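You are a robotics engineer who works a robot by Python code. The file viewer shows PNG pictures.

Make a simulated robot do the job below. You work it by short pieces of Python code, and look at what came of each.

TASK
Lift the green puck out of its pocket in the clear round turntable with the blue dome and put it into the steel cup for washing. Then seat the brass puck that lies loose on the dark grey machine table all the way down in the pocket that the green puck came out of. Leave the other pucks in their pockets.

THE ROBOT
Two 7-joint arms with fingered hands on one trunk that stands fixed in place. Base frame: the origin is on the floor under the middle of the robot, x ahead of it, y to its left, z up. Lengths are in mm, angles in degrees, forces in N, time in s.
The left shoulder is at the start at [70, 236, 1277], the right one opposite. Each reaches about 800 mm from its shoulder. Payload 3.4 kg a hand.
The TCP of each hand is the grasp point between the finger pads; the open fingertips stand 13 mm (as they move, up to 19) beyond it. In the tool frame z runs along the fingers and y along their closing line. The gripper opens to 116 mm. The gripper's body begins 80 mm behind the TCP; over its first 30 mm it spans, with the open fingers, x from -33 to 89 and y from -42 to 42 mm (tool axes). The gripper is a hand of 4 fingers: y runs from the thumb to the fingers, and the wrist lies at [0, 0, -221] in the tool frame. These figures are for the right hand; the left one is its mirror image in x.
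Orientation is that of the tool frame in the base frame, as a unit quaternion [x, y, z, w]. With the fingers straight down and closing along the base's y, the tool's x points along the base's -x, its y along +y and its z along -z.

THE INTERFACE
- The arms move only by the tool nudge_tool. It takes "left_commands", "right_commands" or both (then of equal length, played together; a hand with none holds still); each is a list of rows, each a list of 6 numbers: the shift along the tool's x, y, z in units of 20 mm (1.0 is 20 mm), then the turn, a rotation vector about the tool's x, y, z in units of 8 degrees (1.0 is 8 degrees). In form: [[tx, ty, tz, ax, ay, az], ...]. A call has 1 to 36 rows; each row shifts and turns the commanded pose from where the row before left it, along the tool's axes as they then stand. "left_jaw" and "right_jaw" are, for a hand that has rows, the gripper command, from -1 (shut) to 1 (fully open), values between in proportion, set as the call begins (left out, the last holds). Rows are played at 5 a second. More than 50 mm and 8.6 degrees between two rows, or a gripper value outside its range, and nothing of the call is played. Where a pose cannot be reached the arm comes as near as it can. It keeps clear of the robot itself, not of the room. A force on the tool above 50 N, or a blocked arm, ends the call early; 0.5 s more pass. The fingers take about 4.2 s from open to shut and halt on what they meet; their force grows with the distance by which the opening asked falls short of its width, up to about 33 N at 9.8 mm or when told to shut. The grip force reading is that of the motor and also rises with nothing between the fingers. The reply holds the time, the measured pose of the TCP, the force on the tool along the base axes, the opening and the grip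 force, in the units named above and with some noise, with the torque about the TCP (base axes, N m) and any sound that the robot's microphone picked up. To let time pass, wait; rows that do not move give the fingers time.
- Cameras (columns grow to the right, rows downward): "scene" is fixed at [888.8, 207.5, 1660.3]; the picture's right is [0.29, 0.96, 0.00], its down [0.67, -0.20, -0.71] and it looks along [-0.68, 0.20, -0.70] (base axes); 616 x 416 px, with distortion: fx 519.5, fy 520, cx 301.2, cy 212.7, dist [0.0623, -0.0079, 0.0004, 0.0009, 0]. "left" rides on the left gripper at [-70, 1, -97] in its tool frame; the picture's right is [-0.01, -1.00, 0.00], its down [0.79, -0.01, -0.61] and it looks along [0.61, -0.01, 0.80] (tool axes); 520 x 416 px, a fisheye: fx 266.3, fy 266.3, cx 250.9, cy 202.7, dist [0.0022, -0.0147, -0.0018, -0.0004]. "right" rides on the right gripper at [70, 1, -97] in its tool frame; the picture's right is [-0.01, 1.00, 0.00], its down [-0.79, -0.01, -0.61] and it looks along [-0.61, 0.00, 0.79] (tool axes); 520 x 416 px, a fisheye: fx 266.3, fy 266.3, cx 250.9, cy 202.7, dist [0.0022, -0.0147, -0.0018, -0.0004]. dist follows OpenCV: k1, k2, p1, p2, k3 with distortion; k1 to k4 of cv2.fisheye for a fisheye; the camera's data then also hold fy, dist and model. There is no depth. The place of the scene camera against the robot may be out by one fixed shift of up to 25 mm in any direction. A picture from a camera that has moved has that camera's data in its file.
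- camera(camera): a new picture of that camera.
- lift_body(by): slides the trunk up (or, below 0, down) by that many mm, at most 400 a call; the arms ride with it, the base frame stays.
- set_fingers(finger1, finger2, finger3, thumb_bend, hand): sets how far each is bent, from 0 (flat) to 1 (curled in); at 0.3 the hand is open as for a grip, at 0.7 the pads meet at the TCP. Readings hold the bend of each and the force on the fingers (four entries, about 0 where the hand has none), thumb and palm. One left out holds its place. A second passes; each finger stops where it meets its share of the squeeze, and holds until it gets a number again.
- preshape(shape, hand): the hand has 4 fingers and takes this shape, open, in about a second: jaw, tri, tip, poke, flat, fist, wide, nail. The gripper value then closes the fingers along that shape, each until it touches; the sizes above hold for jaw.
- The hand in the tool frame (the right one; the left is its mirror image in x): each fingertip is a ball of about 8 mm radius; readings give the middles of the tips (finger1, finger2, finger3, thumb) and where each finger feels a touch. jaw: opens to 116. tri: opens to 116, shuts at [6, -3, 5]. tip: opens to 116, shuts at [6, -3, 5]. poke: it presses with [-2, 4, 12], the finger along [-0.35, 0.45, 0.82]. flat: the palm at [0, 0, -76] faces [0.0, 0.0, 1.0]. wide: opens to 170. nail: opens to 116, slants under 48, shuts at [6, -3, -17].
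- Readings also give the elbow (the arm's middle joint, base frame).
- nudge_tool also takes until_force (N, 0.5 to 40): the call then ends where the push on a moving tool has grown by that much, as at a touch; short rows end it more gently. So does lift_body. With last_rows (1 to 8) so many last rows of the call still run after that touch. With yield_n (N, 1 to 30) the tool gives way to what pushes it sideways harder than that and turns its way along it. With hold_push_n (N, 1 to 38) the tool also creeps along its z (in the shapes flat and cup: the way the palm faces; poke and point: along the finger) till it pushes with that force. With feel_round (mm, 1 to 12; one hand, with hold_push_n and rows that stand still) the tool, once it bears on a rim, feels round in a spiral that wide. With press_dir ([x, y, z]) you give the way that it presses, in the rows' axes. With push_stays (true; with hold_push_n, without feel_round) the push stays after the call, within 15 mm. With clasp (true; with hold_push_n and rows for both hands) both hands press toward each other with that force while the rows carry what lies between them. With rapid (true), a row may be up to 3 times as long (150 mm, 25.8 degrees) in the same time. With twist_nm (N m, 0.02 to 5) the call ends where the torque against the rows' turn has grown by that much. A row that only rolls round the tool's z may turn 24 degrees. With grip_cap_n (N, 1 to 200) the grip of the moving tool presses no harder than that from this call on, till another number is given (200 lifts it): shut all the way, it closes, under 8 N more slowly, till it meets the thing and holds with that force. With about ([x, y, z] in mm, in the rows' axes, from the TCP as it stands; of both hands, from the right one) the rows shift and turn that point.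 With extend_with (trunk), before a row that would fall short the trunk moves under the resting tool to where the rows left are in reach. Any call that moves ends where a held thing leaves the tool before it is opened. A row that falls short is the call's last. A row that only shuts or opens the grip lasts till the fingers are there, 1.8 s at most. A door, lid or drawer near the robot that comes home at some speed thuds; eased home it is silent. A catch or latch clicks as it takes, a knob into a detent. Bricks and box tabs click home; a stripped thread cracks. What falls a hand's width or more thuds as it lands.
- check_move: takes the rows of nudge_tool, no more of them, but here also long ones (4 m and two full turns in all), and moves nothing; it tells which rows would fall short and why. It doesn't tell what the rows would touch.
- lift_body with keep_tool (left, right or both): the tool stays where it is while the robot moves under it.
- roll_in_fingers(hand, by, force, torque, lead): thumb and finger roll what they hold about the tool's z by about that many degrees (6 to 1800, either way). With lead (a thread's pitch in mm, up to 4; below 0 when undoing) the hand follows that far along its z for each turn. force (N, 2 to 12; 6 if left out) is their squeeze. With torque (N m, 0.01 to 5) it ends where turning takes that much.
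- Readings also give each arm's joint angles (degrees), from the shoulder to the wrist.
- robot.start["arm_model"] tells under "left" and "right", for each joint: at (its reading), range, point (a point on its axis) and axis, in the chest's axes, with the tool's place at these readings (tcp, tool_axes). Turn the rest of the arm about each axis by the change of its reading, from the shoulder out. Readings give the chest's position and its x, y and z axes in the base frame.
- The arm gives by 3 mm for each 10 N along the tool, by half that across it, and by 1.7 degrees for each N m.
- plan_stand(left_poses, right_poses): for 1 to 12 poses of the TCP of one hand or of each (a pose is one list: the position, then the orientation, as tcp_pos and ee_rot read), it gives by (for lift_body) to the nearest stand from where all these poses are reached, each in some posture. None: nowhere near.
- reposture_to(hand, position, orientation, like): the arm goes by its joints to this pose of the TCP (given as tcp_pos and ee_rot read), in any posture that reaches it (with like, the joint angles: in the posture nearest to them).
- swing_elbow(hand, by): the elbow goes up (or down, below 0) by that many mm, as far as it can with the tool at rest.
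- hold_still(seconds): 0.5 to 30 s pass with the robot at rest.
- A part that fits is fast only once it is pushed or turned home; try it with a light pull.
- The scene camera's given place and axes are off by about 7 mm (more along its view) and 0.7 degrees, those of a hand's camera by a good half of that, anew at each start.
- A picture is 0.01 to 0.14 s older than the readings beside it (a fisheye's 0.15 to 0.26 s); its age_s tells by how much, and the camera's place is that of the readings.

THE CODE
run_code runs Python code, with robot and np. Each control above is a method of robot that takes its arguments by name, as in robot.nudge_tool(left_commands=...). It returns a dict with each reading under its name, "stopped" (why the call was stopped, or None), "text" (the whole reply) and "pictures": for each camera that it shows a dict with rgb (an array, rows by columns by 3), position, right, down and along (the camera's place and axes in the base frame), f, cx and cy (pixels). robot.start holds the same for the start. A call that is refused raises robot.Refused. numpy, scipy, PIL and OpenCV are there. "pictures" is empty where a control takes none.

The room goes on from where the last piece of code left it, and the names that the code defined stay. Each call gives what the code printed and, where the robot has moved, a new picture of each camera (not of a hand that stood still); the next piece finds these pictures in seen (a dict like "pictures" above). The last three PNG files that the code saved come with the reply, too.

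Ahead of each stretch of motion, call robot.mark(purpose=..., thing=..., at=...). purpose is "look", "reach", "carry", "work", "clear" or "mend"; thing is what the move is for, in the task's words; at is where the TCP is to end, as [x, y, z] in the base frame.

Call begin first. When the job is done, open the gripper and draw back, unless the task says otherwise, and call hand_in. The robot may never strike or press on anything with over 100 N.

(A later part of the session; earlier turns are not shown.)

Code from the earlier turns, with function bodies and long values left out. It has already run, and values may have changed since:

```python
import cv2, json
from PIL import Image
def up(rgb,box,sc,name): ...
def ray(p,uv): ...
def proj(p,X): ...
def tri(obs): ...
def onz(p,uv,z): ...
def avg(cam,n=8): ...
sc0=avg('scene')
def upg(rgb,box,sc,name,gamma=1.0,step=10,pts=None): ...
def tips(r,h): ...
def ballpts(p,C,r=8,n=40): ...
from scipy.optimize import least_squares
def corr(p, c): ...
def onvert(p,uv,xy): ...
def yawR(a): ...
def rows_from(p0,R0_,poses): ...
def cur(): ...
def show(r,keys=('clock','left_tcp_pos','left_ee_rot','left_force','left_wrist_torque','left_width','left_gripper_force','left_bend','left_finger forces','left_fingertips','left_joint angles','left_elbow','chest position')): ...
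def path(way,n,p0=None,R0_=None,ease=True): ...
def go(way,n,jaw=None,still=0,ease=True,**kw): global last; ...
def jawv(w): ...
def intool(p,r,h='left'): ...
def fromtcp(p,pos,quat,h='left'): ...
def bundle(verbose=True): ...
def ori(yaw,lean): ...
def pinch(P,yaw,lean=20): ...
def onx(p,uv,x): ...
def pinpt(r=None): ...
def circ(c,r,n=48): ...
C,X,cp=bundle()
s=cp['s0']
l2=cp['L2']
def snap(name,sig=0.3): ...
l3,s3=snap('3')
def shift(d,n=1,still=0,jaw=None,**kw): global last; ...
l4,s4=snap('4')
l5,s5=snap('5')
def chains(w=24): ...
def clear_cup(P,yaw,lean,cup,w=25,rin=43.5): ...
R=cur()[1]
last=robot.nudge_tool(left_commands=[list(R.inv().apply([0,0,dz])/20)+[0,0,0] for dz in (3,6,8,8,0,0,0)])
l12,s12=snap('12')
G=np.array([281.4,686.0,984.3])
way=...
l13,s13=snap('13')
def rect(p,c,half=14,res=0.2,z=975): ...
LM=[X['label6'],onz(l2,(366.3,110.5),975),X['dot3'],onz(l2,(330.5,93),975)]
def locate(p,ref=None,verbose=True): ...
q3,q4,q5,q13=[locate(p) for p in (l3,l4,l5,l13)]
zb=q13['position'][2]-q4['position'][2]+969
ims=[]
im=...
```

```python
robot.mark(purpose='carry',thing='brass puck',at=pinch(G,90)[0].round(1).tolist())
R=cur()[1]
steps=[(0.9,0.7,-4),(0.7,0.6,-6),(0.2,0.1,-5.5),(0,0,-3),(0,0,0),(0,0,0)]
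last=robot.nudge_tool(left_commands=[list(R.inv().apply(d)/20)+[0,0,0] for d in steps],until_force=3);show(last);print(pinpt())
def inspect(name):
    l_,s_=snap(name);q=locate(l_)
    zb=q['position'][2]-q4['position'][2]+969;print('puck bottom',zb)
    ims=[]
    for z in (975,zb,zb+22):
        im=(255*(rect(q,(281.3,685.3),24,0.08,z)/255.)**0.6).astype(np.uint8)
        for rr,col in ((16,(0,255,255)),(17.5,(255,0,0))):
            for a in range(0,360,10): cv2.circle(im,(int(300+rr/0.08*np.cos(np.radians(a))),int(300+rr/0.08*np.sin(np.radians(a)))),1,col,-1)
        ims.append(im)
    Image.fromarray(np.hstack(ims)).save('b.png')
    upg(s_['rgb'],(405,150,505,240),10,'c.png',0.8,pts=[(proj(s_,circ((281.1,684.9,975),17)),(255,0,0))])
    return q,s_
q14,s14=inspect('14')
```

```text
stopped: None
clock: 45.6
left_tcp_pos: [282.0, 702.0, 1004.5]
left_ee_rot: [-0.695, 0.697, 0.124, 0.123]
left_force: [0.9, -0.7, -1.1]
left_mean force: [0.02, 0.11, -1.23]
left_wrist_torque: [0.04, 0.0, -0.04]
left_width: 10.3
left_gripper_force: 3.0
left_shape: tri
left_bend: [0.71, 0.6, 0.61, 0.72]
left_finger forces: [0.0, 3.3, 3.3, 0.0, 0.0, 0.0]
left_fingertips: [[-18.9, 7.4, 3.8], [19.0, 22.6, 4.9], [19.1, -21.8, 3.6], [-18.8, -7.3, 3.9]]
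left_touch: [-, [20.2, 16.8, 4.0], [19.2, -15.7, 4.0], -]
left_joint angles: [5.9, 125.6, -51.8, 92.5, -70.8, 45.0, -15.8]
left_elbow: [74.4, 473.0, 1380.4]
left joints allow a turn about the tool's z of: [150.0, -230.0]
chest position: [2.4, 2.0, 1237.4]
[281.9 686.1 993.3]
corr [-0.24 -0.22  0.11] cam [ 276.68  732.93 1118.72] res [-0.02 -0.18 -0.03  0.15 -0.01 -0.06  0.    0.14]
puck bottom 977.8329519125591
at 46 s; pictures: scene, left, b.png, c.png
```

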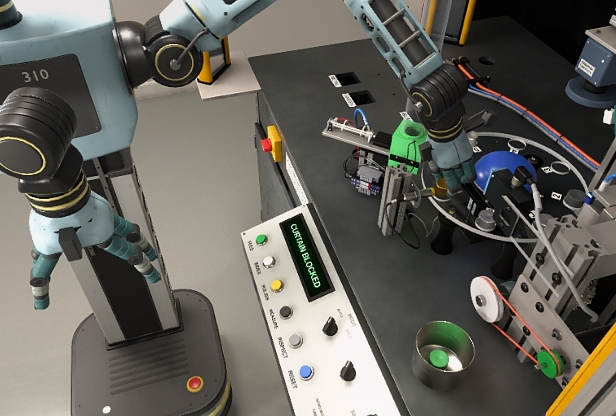

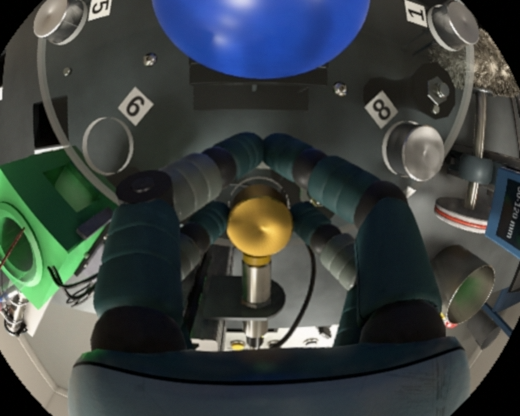

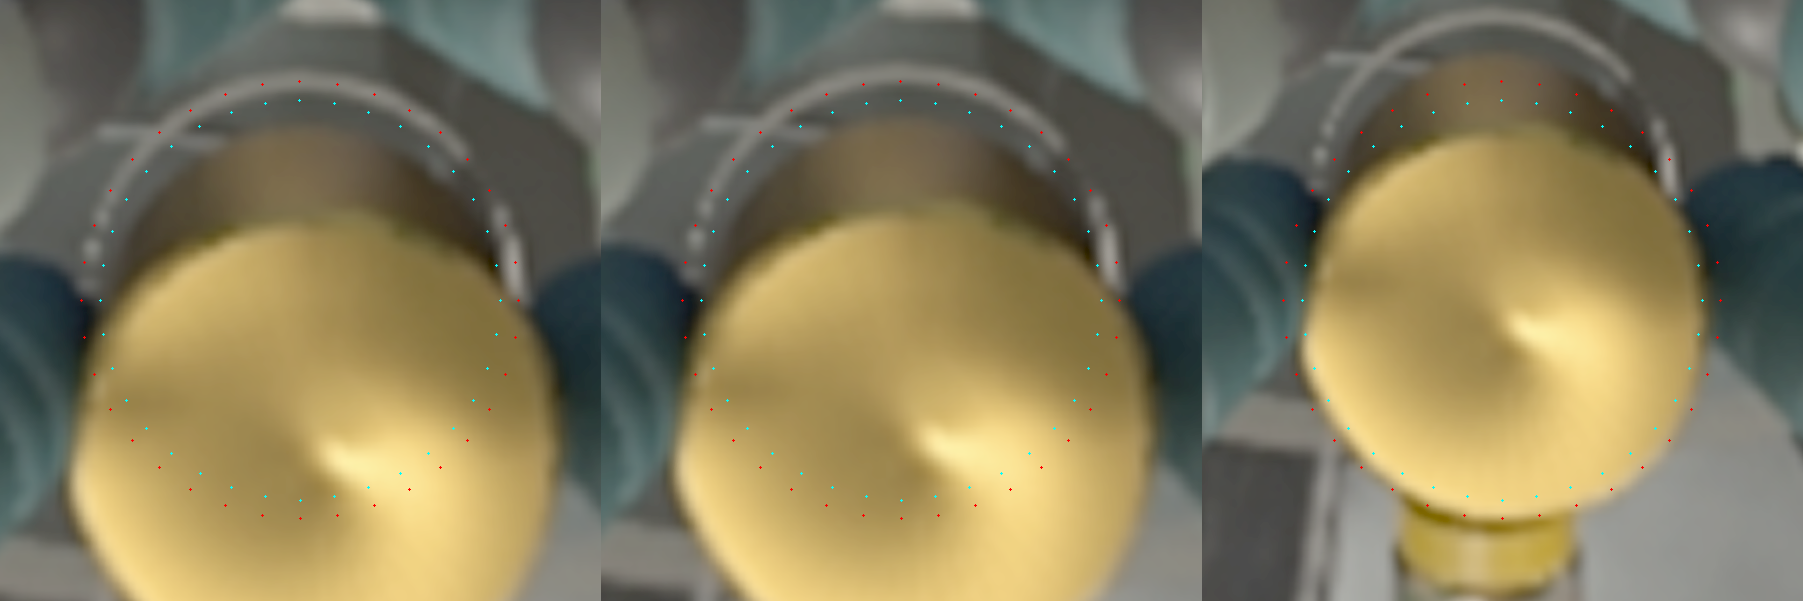

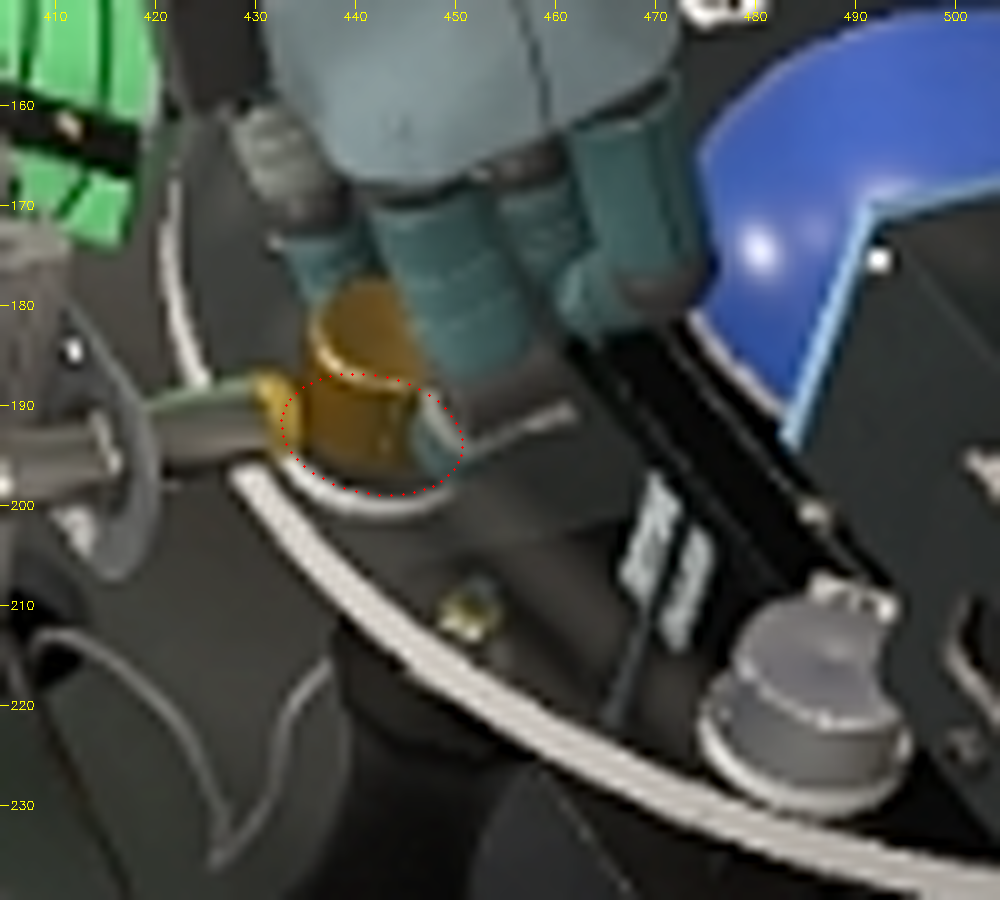

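```python
robot.mark(purpose='carry',thing='brass puck',at=pinch(G+[0,1,0],90)[0].round(1).tolist())
R=cur()[1]
steps=[(-0.3,0.8,-0.5),(-0.1,0.3,-1.0)]+[(0,0,-1.3)]*4+[(0,0,-0.7)]*6+[(0,0,0)]*2
last=robot.nudge_tool(left_commands=[list(R.inv().apply(d)/20)+[0,0,0] for d in steps],until_force=3.5);show(last);print(pinpt())
q15,s15=inspect('15')
```

```text
stopped: stopped in row 13 (left hand): the force on the tool changed by as much as was asked; the commanded pose now lies on the row's line, as far along as the tool got
clock: 49.4
left_tcp_pos: [282.7, 704.6, 995.9]
left_ee_rot: [-0.695, 0.698, 0.122, 0.124]
left_force: [0.0, -0.7, 0.0]
left_wrist_torque: [-0.01, -0.01, -0.06]
left_width: 9.3
left_gripper_force: 3.1
left_shape: tri
left_bend: [0.71, 0.6, 0.61, 0.72]
left_finger forces: [0.0, 3.6, 5.1, 0.0, 0.0, 0.0]
left_fingertips: [[-18.9, 7.4, 3.8], [19.0, 22.6, 4.9], [19.4, -21.3, 5.4], [-18.8, -7.3, 3.9]]
left_touch: [-, [19.9, 16.4, 6.3], [20.2, -16.9, 7.5], -]
left_joint angles: [5.4, 124.4, -52.0, 91.6, -71.2, 44.4, -15.8]
left_elbow: [75.3, 474.5, 1373.3]
left joints allow a turn about the tool's z of: [160.0, -230.0]
chest position: [2.2, 1.9, 1237.3]
stopped in row 13 (left hand): the force on the tool changed by as much as was asked; the commanded pose now lies on the row's line, as far along as the tool got
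[282.6 688.6 984.8]
corr [-1.92 -0.96  0.78] cam [ 275.31  734.98 1110.72] res [-0.02  0.   -0.02 -0.01  0.03 -0.11  0.02  0.11]
puck bottom 969.8329769785553
at 50 s; pictures: scene, left, b.png, c.png
```

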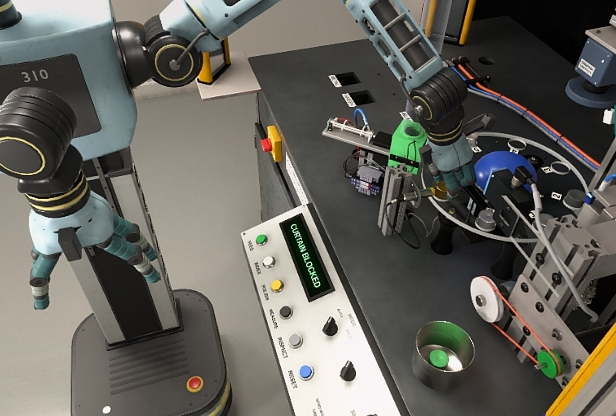

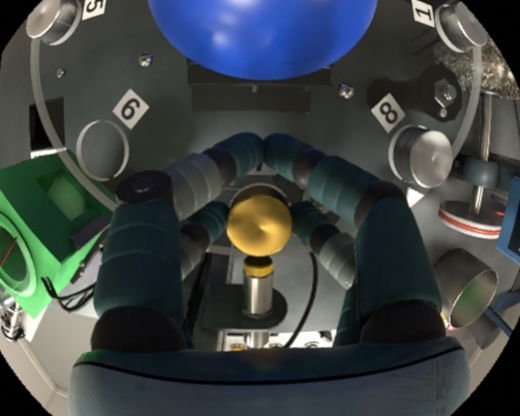

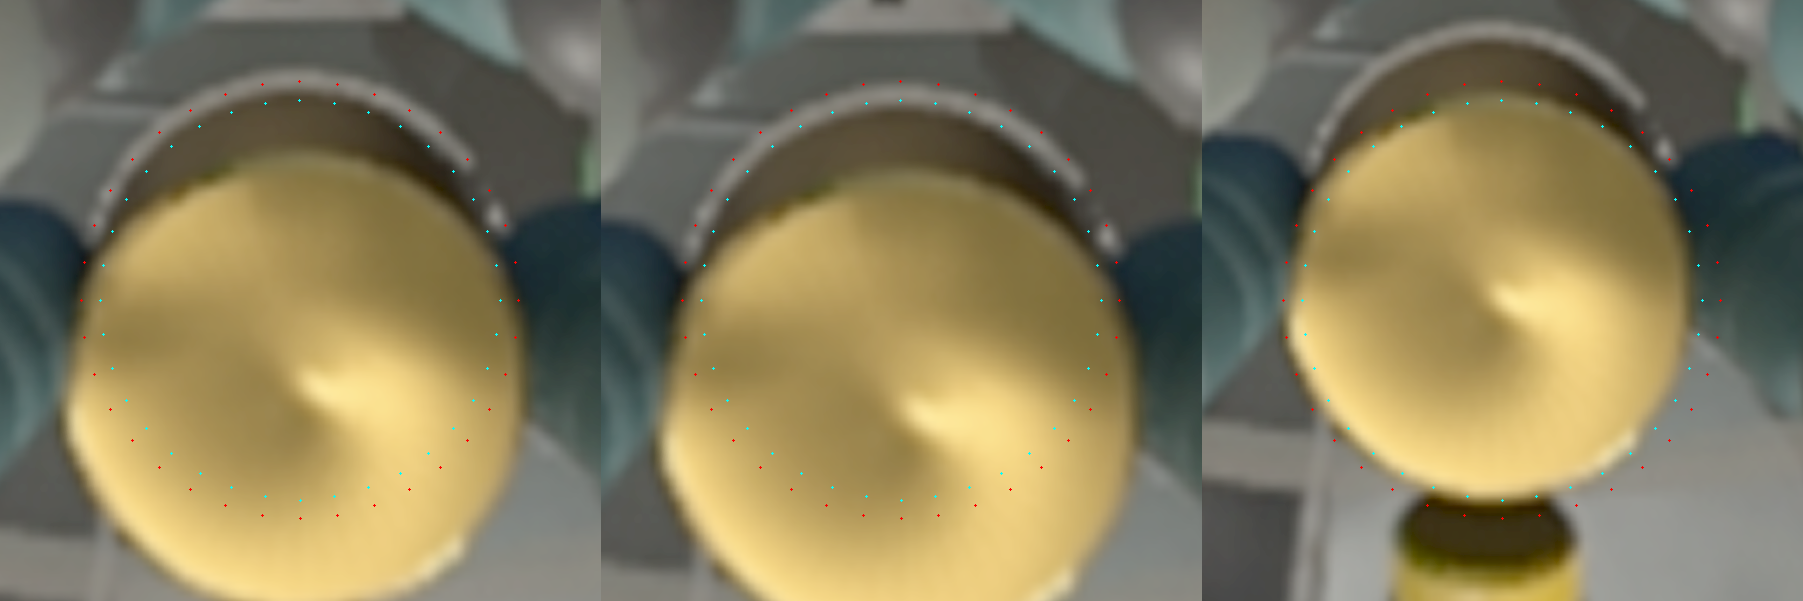

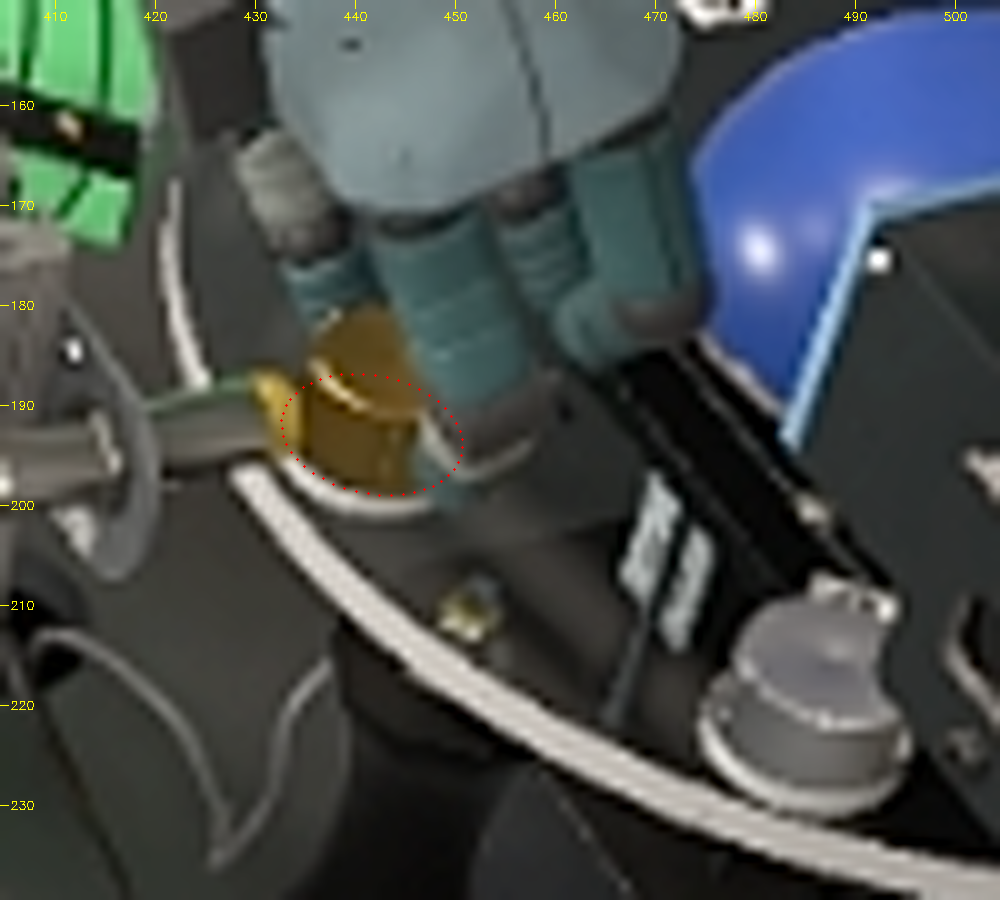

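```python
robot.mark(purpose='clear',thing='brass puck',at=pinch((300,520,1160),80)[0].round(1).tolist())
last=robot.nudge_tool(left_commands=[[0]*6]*2,left_jaw=jawv(48));show(last);print(pinpt())
q16,s16=inspect('16')
ims=[]
for q in (q3,q16):
    im=(255*(rect(q,(281.3,685.3),24,0.06,991)/255.)**0.6).astype(np.uint8)
    for a in range(0,360,10): cv2.circle(im,(int(400+16/0.06*np.cos(np.radians(a))),int(400+16/0.06*np.sin(np.radians(a)))),1,(255,0,0),-1)
    ims.append(im)
Image.fromarray(np.hstack(ims)).save('a.png')
```

```text
stopped: None
clock: 51.7
left_tcp_pos: [283.0, 705.1, 995.4]
left_ee_rot: [-0.695, 0.698, 0.123, 0.124]
left_force: [-0.1, -0.4, 1.2]
left_mean force: [0.17, -0.31, 0.02]
left_wrist_torque: [0.0, -0.01, 0.01]
left_width: 47.6
left_gripper_force: 0.0
left_shape: tri
left_bend: [0.53, 0.53, 0.53, 0.54]
left_finger forces: [0.0, 0.2, 1.3, 0.1, 0.1, 0.0]
left_fingertips: [[-18.6, 32.6, 4.9], [19.0, 32.0, 4.9], [18.2, -32.3, 5.0], [-18.8, -31.3, 4.5]]
left_touch: [-, -, [23.5, -34.8, 14.3], -]
left_joint angles: [5.2, 124.3, -51.9, 91.5, -71.4, 44.4, -15.7]
left_elbow: [74.5, 476.2, 1374.2]
left joints allow a turn about the tool's z of: [160.0, -240.0]
chest position: [2.0, 2.1, 1237.4]
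[282.9 689.2 984.2]
corr [-2.39 -1.04  1.25] cam [ 275.29  735.24 1110.75] res [-0.03  0.09 -0.01 -0.1   0.08 -0.09  0.02  0.1 ]
puck bottom 969.8567019284455
at 52 s; pictures: scene, left, b.png, c.png, a.png
```

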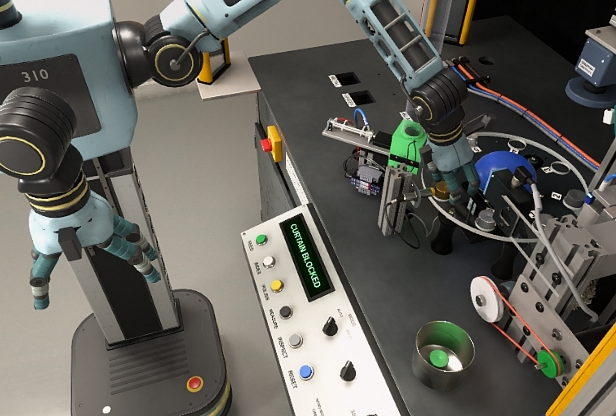

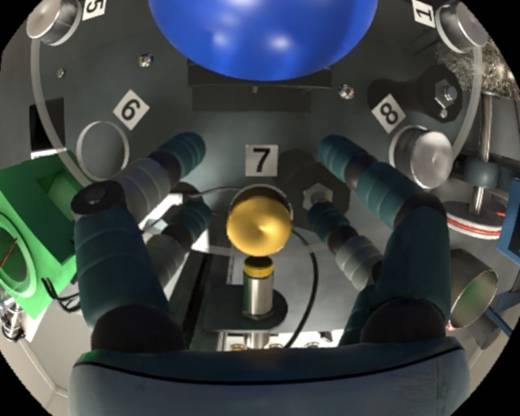

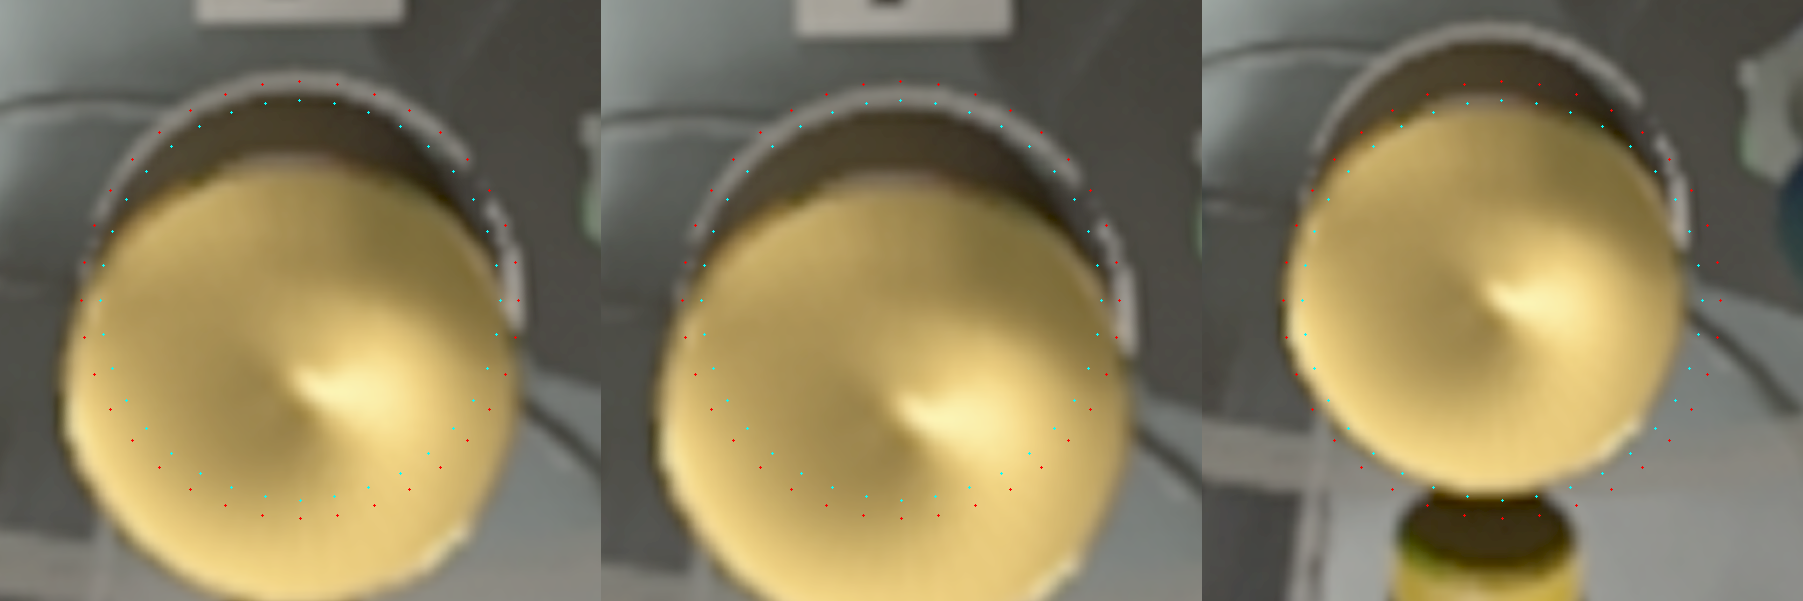

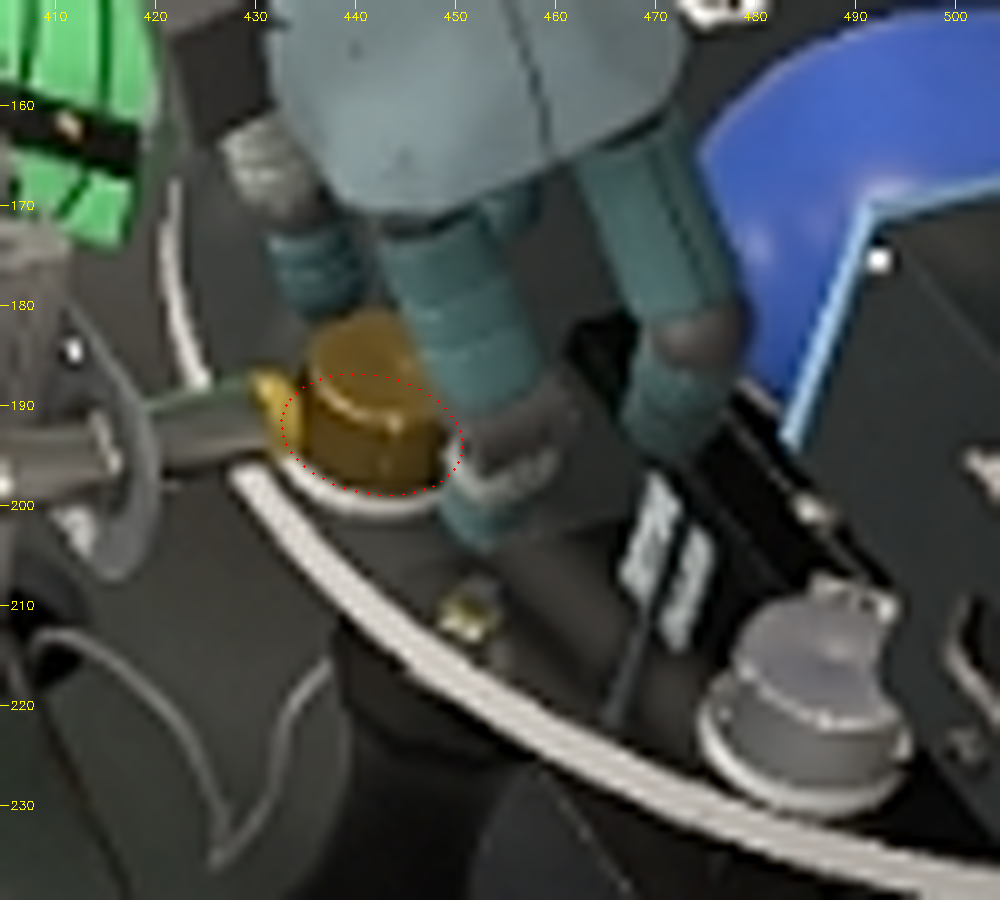

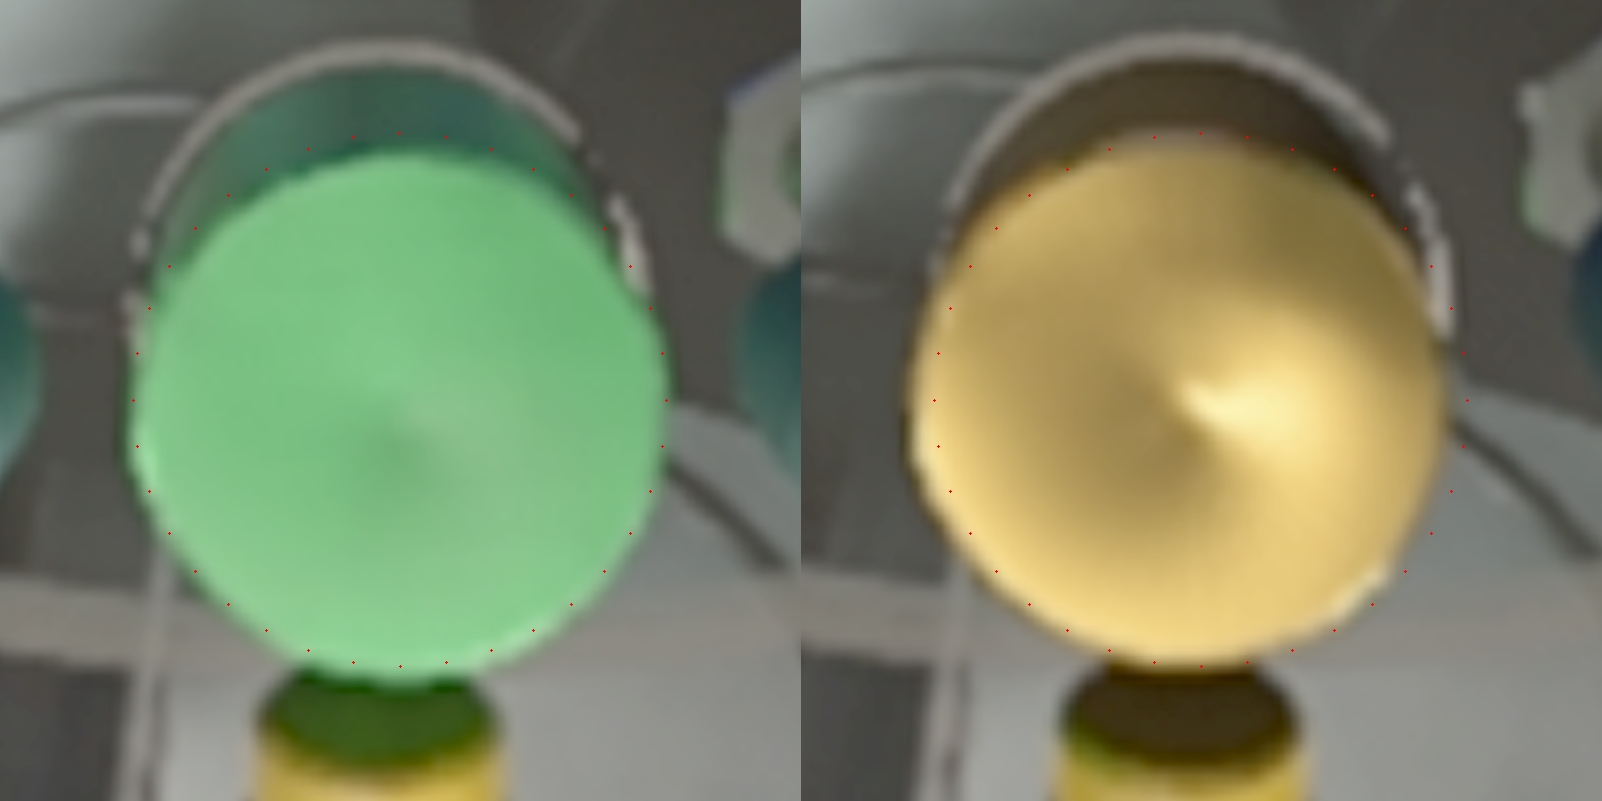

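```python
R=cur()[1]
last=robot.nudge_tool(left_commands=[list(R.inv().apply([0,0,dz])/20)+[0,0,0] for dz in (5,11,16,16,12,0)]);show(last);print(pinpt())
l17,s17=snap('17');s17=corr(avg('scene',10),C[0]);q17=locate(l17)
def crop(p,box,sc,g=0.7):
    x0,y0,x1,y1=box
    return cv2.resize((255*(p['rgb'][y0:y1,x0:x1]/255.)**g).astype(np.uint8),None,fx=sc,fy=sc,interpolation=cv2.INTER_CUBIC)
box=(420,168,466,214);ims=[]
for p,c in ((s,(281.3,684.5,991)),(s17,(280,685.3,991))):
    im=crop(p,box,17)
    for u,v in proj(s,circ(c,16)): cv2.circle(im,(int((u-box[0]+.5)*17),int((v-box[1]+.5)*17)),1,(255,0,0),-1)
    ims.append(im)
Image.fromarray(np.hstack(ims)).save('a.png')
ims=[]
for q in (l2,q17):
    im=(255*(rect(q,(281.3,685.3),24,0.06,991)/255.)**0.6).astype(np.uint8)
    for a in range(0,360,10): cv2.circle(im,(int(400+16/0.06*np.cos(np.radians(a))),int(400+16/0.06*np.sin(np.radians(a)))),1,(255,0,0),-1)
    ims.append(im)
Image.fromarray(np.hstack(ims)).save('b.png')
```

```text
stopped: None
clock: 53.4
left_tcp_pos: [282.0, 704.0, 1054.5]
left_ee_rot: [-0.695, 0.698, 0.123, 0.124]
left_force: [-0.2, 0.8, 0.3]
left_wrist_torque: [0.01, 0.01, 0.02]
left_width: 47.6
left_gripper_force: 0.1
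left_shape: tri
left_bend: [0.53, 0.53, 0.53, 0.54]
left_finger forces: [0.1, 0.1, 0.0, 0.0, 0.0, 0.0]
left_fingertips: [[-18.6, 32.6, 4.9], [19.0, 32.0, 4.9], [18.2, -32.3, 5.0], [-18.8, -31.3, 4.5]]
left_joint angles: [10.1, 129.9, -50.7, 91.7, -66.6, 51.2, -20.8]
left_elbow: [61.9, 458.7, 1397.1]
left joints allow a turn about the tool's z of: [150.0, -220.0]
chest position: [2.1, 2.4, 1237.3]
[ 281.9  688.1 1043.3]
corr [-1.51 -0.3   1.01] cam [ 275.18  734.88 1169.6 ] res [ 0.05  0.06  0.02 -0.06 -0.11  0.   -0.03 -0.  ]
at 53 s; pictures: scene, left, a.png, b.png
```

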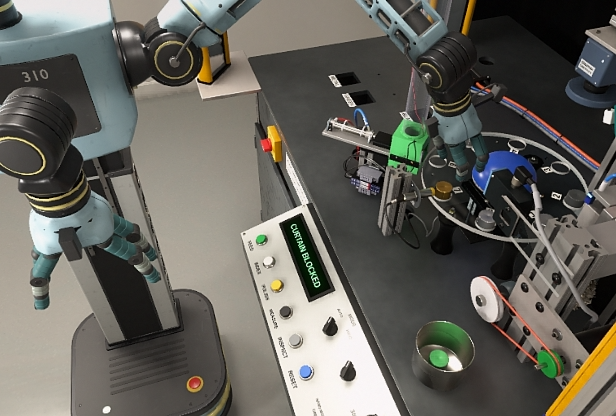

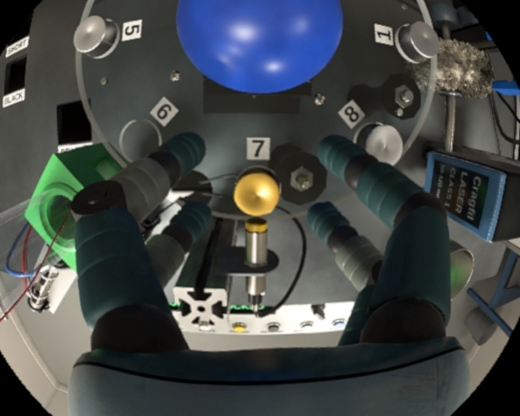

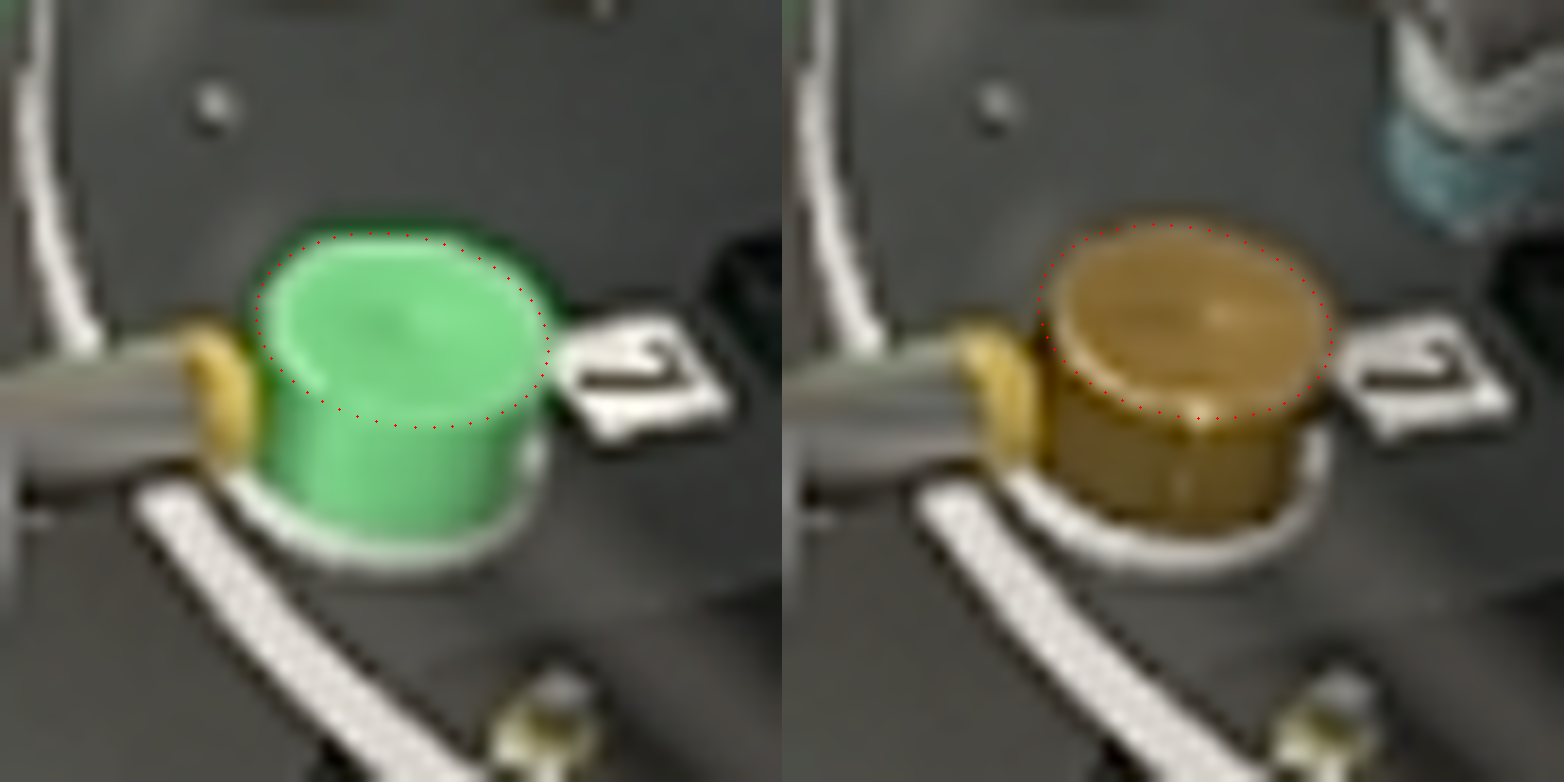

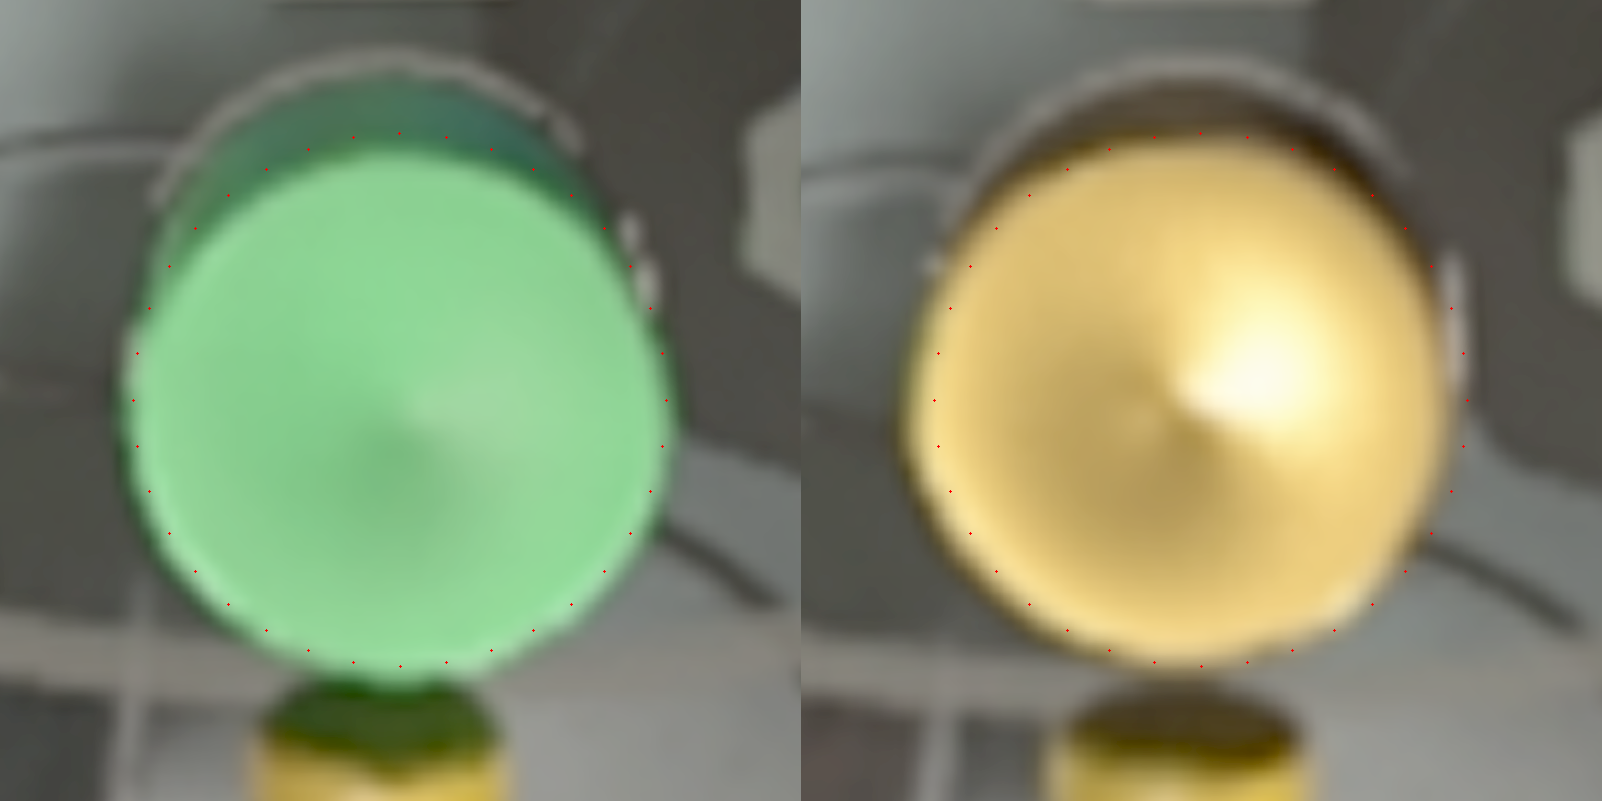

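```python
way=[pinch((286,620,1100),88),pinch((320,440,1170),75,10)]
ck=robot.check_move(left_commands=rows_from(*cur(),path(way,13)))['text'];print(ck)
if 'every row' in ck:
    robot.mark(purpose='clear',thing='brass puck',at=way[-1][0].round(1).tolist())
    go(way,13,jaw=1)
    sf=avg('scene')
    Image.fromarray(np.hstack([crop(sc0,(380,100,616,416),3.5),crop(sf,(380,100,616,416),3.5)])).save('a.png')
```

```text
every row is in reach
left fingertips at the last pose, as now bent (base frame): [[298.0, 486.0, 1177.0], [289.0, 449.0, 1171.0], [351.0, 433.0, 1171.0], [360.0, 469.0, 1177.0]]
stopped: None
clock: 56.6
left_tcp_pos: [323.2, 458.4, 1179.9]
left_ee_rot: [-0.607, 0.79, 0.053, 0.069]
left_force: [-0.2, 0.2, -0.7]
left_wrist_torque: [-0.01, 0.01, 0.03]
left_width: 116.2
left_gripper_force: 0.1
left_shape: tri
left_bend: [0.3, 0.3, 0.3, 0.3]
left_finger forces: [0.1, 0.0, 0.0, 0.0, 0.0, 0.0]
left_fingertips: [[-19.1, 65.7, 5.3], [19.5, 66.1, 4.6], [18.5, -65.9, 5.0], [-19.0, -66.0, 5.0]]
left_joint angles: [29.3, 132.0, -19.9, 119.0, -61.1, 84.7, -4.8]
left_elbow: [8.4, 448.9, 1403.5]
left joints allow a turn about the tool's z of: [170.0, -180.0]
chest position: [1.9, 1.7, 1237.1]
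at 57 s; pictures: scene, left, a.png
```

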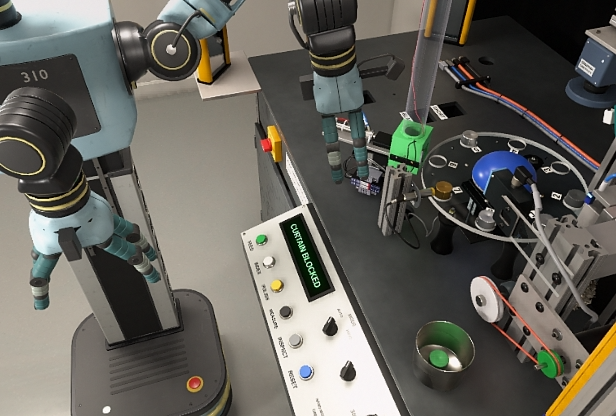

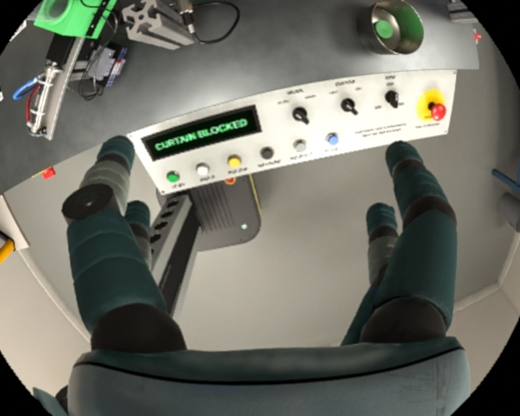

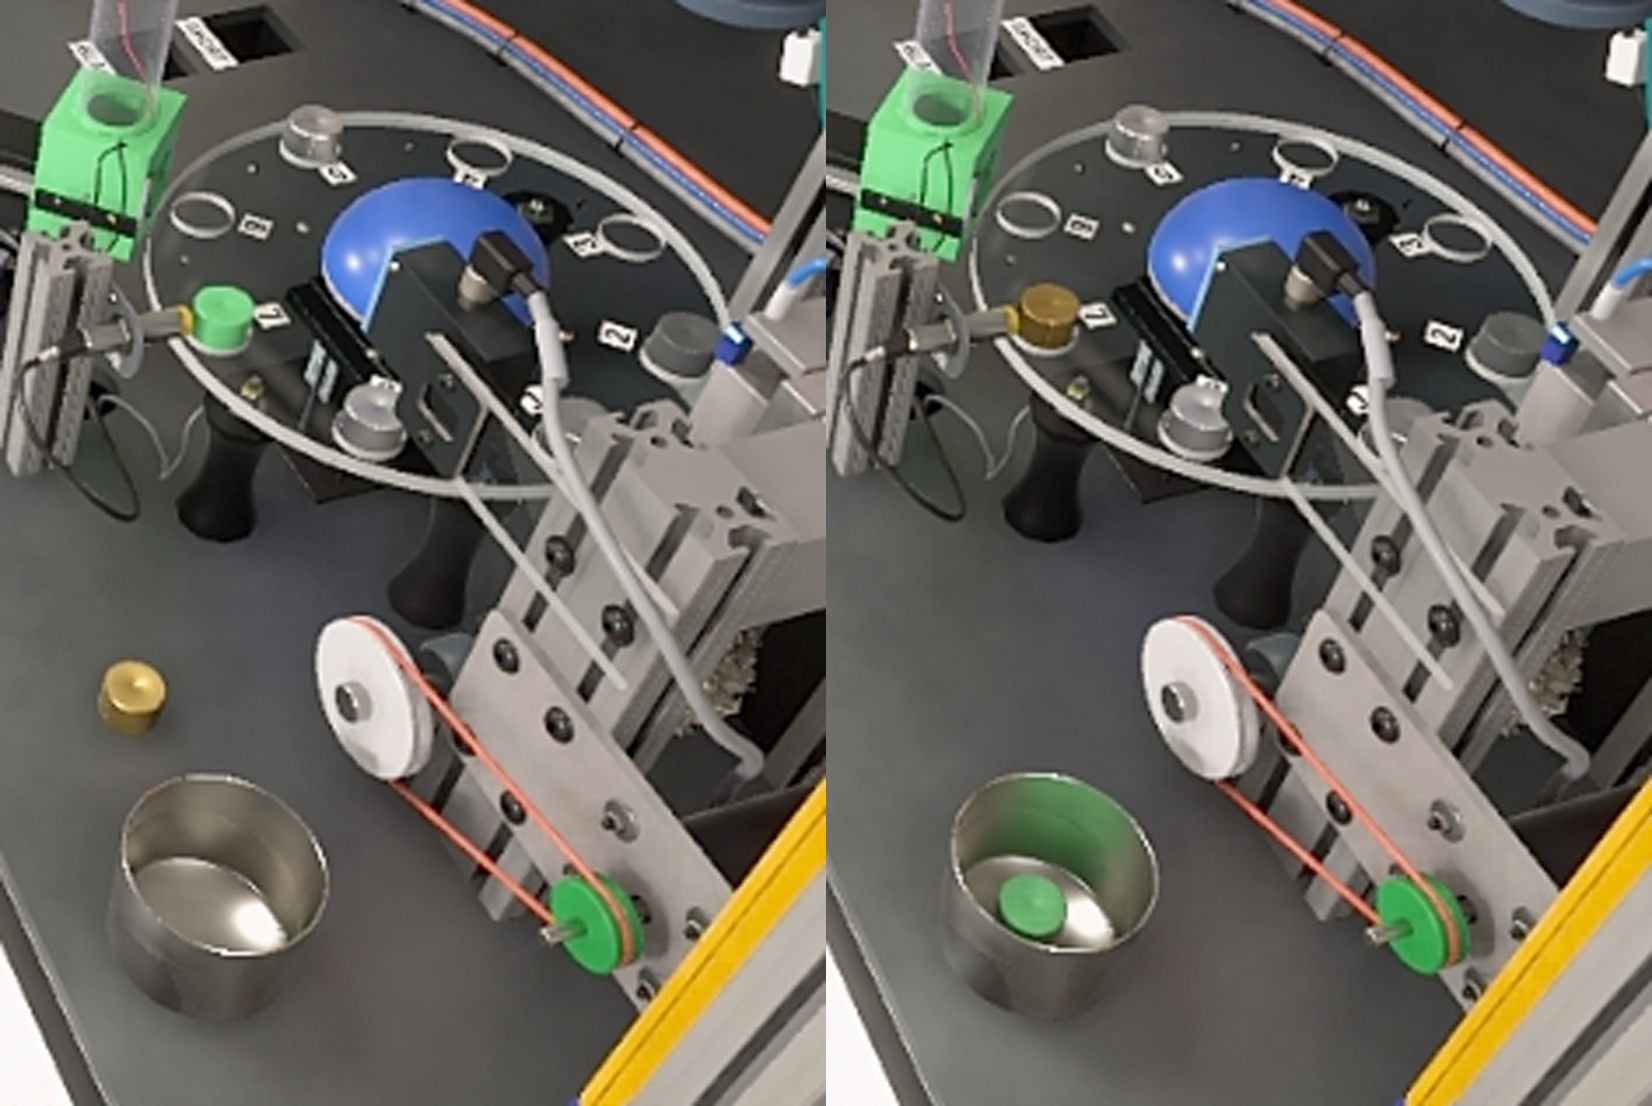

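Request:
hand_in()

```text
Handed in.
```

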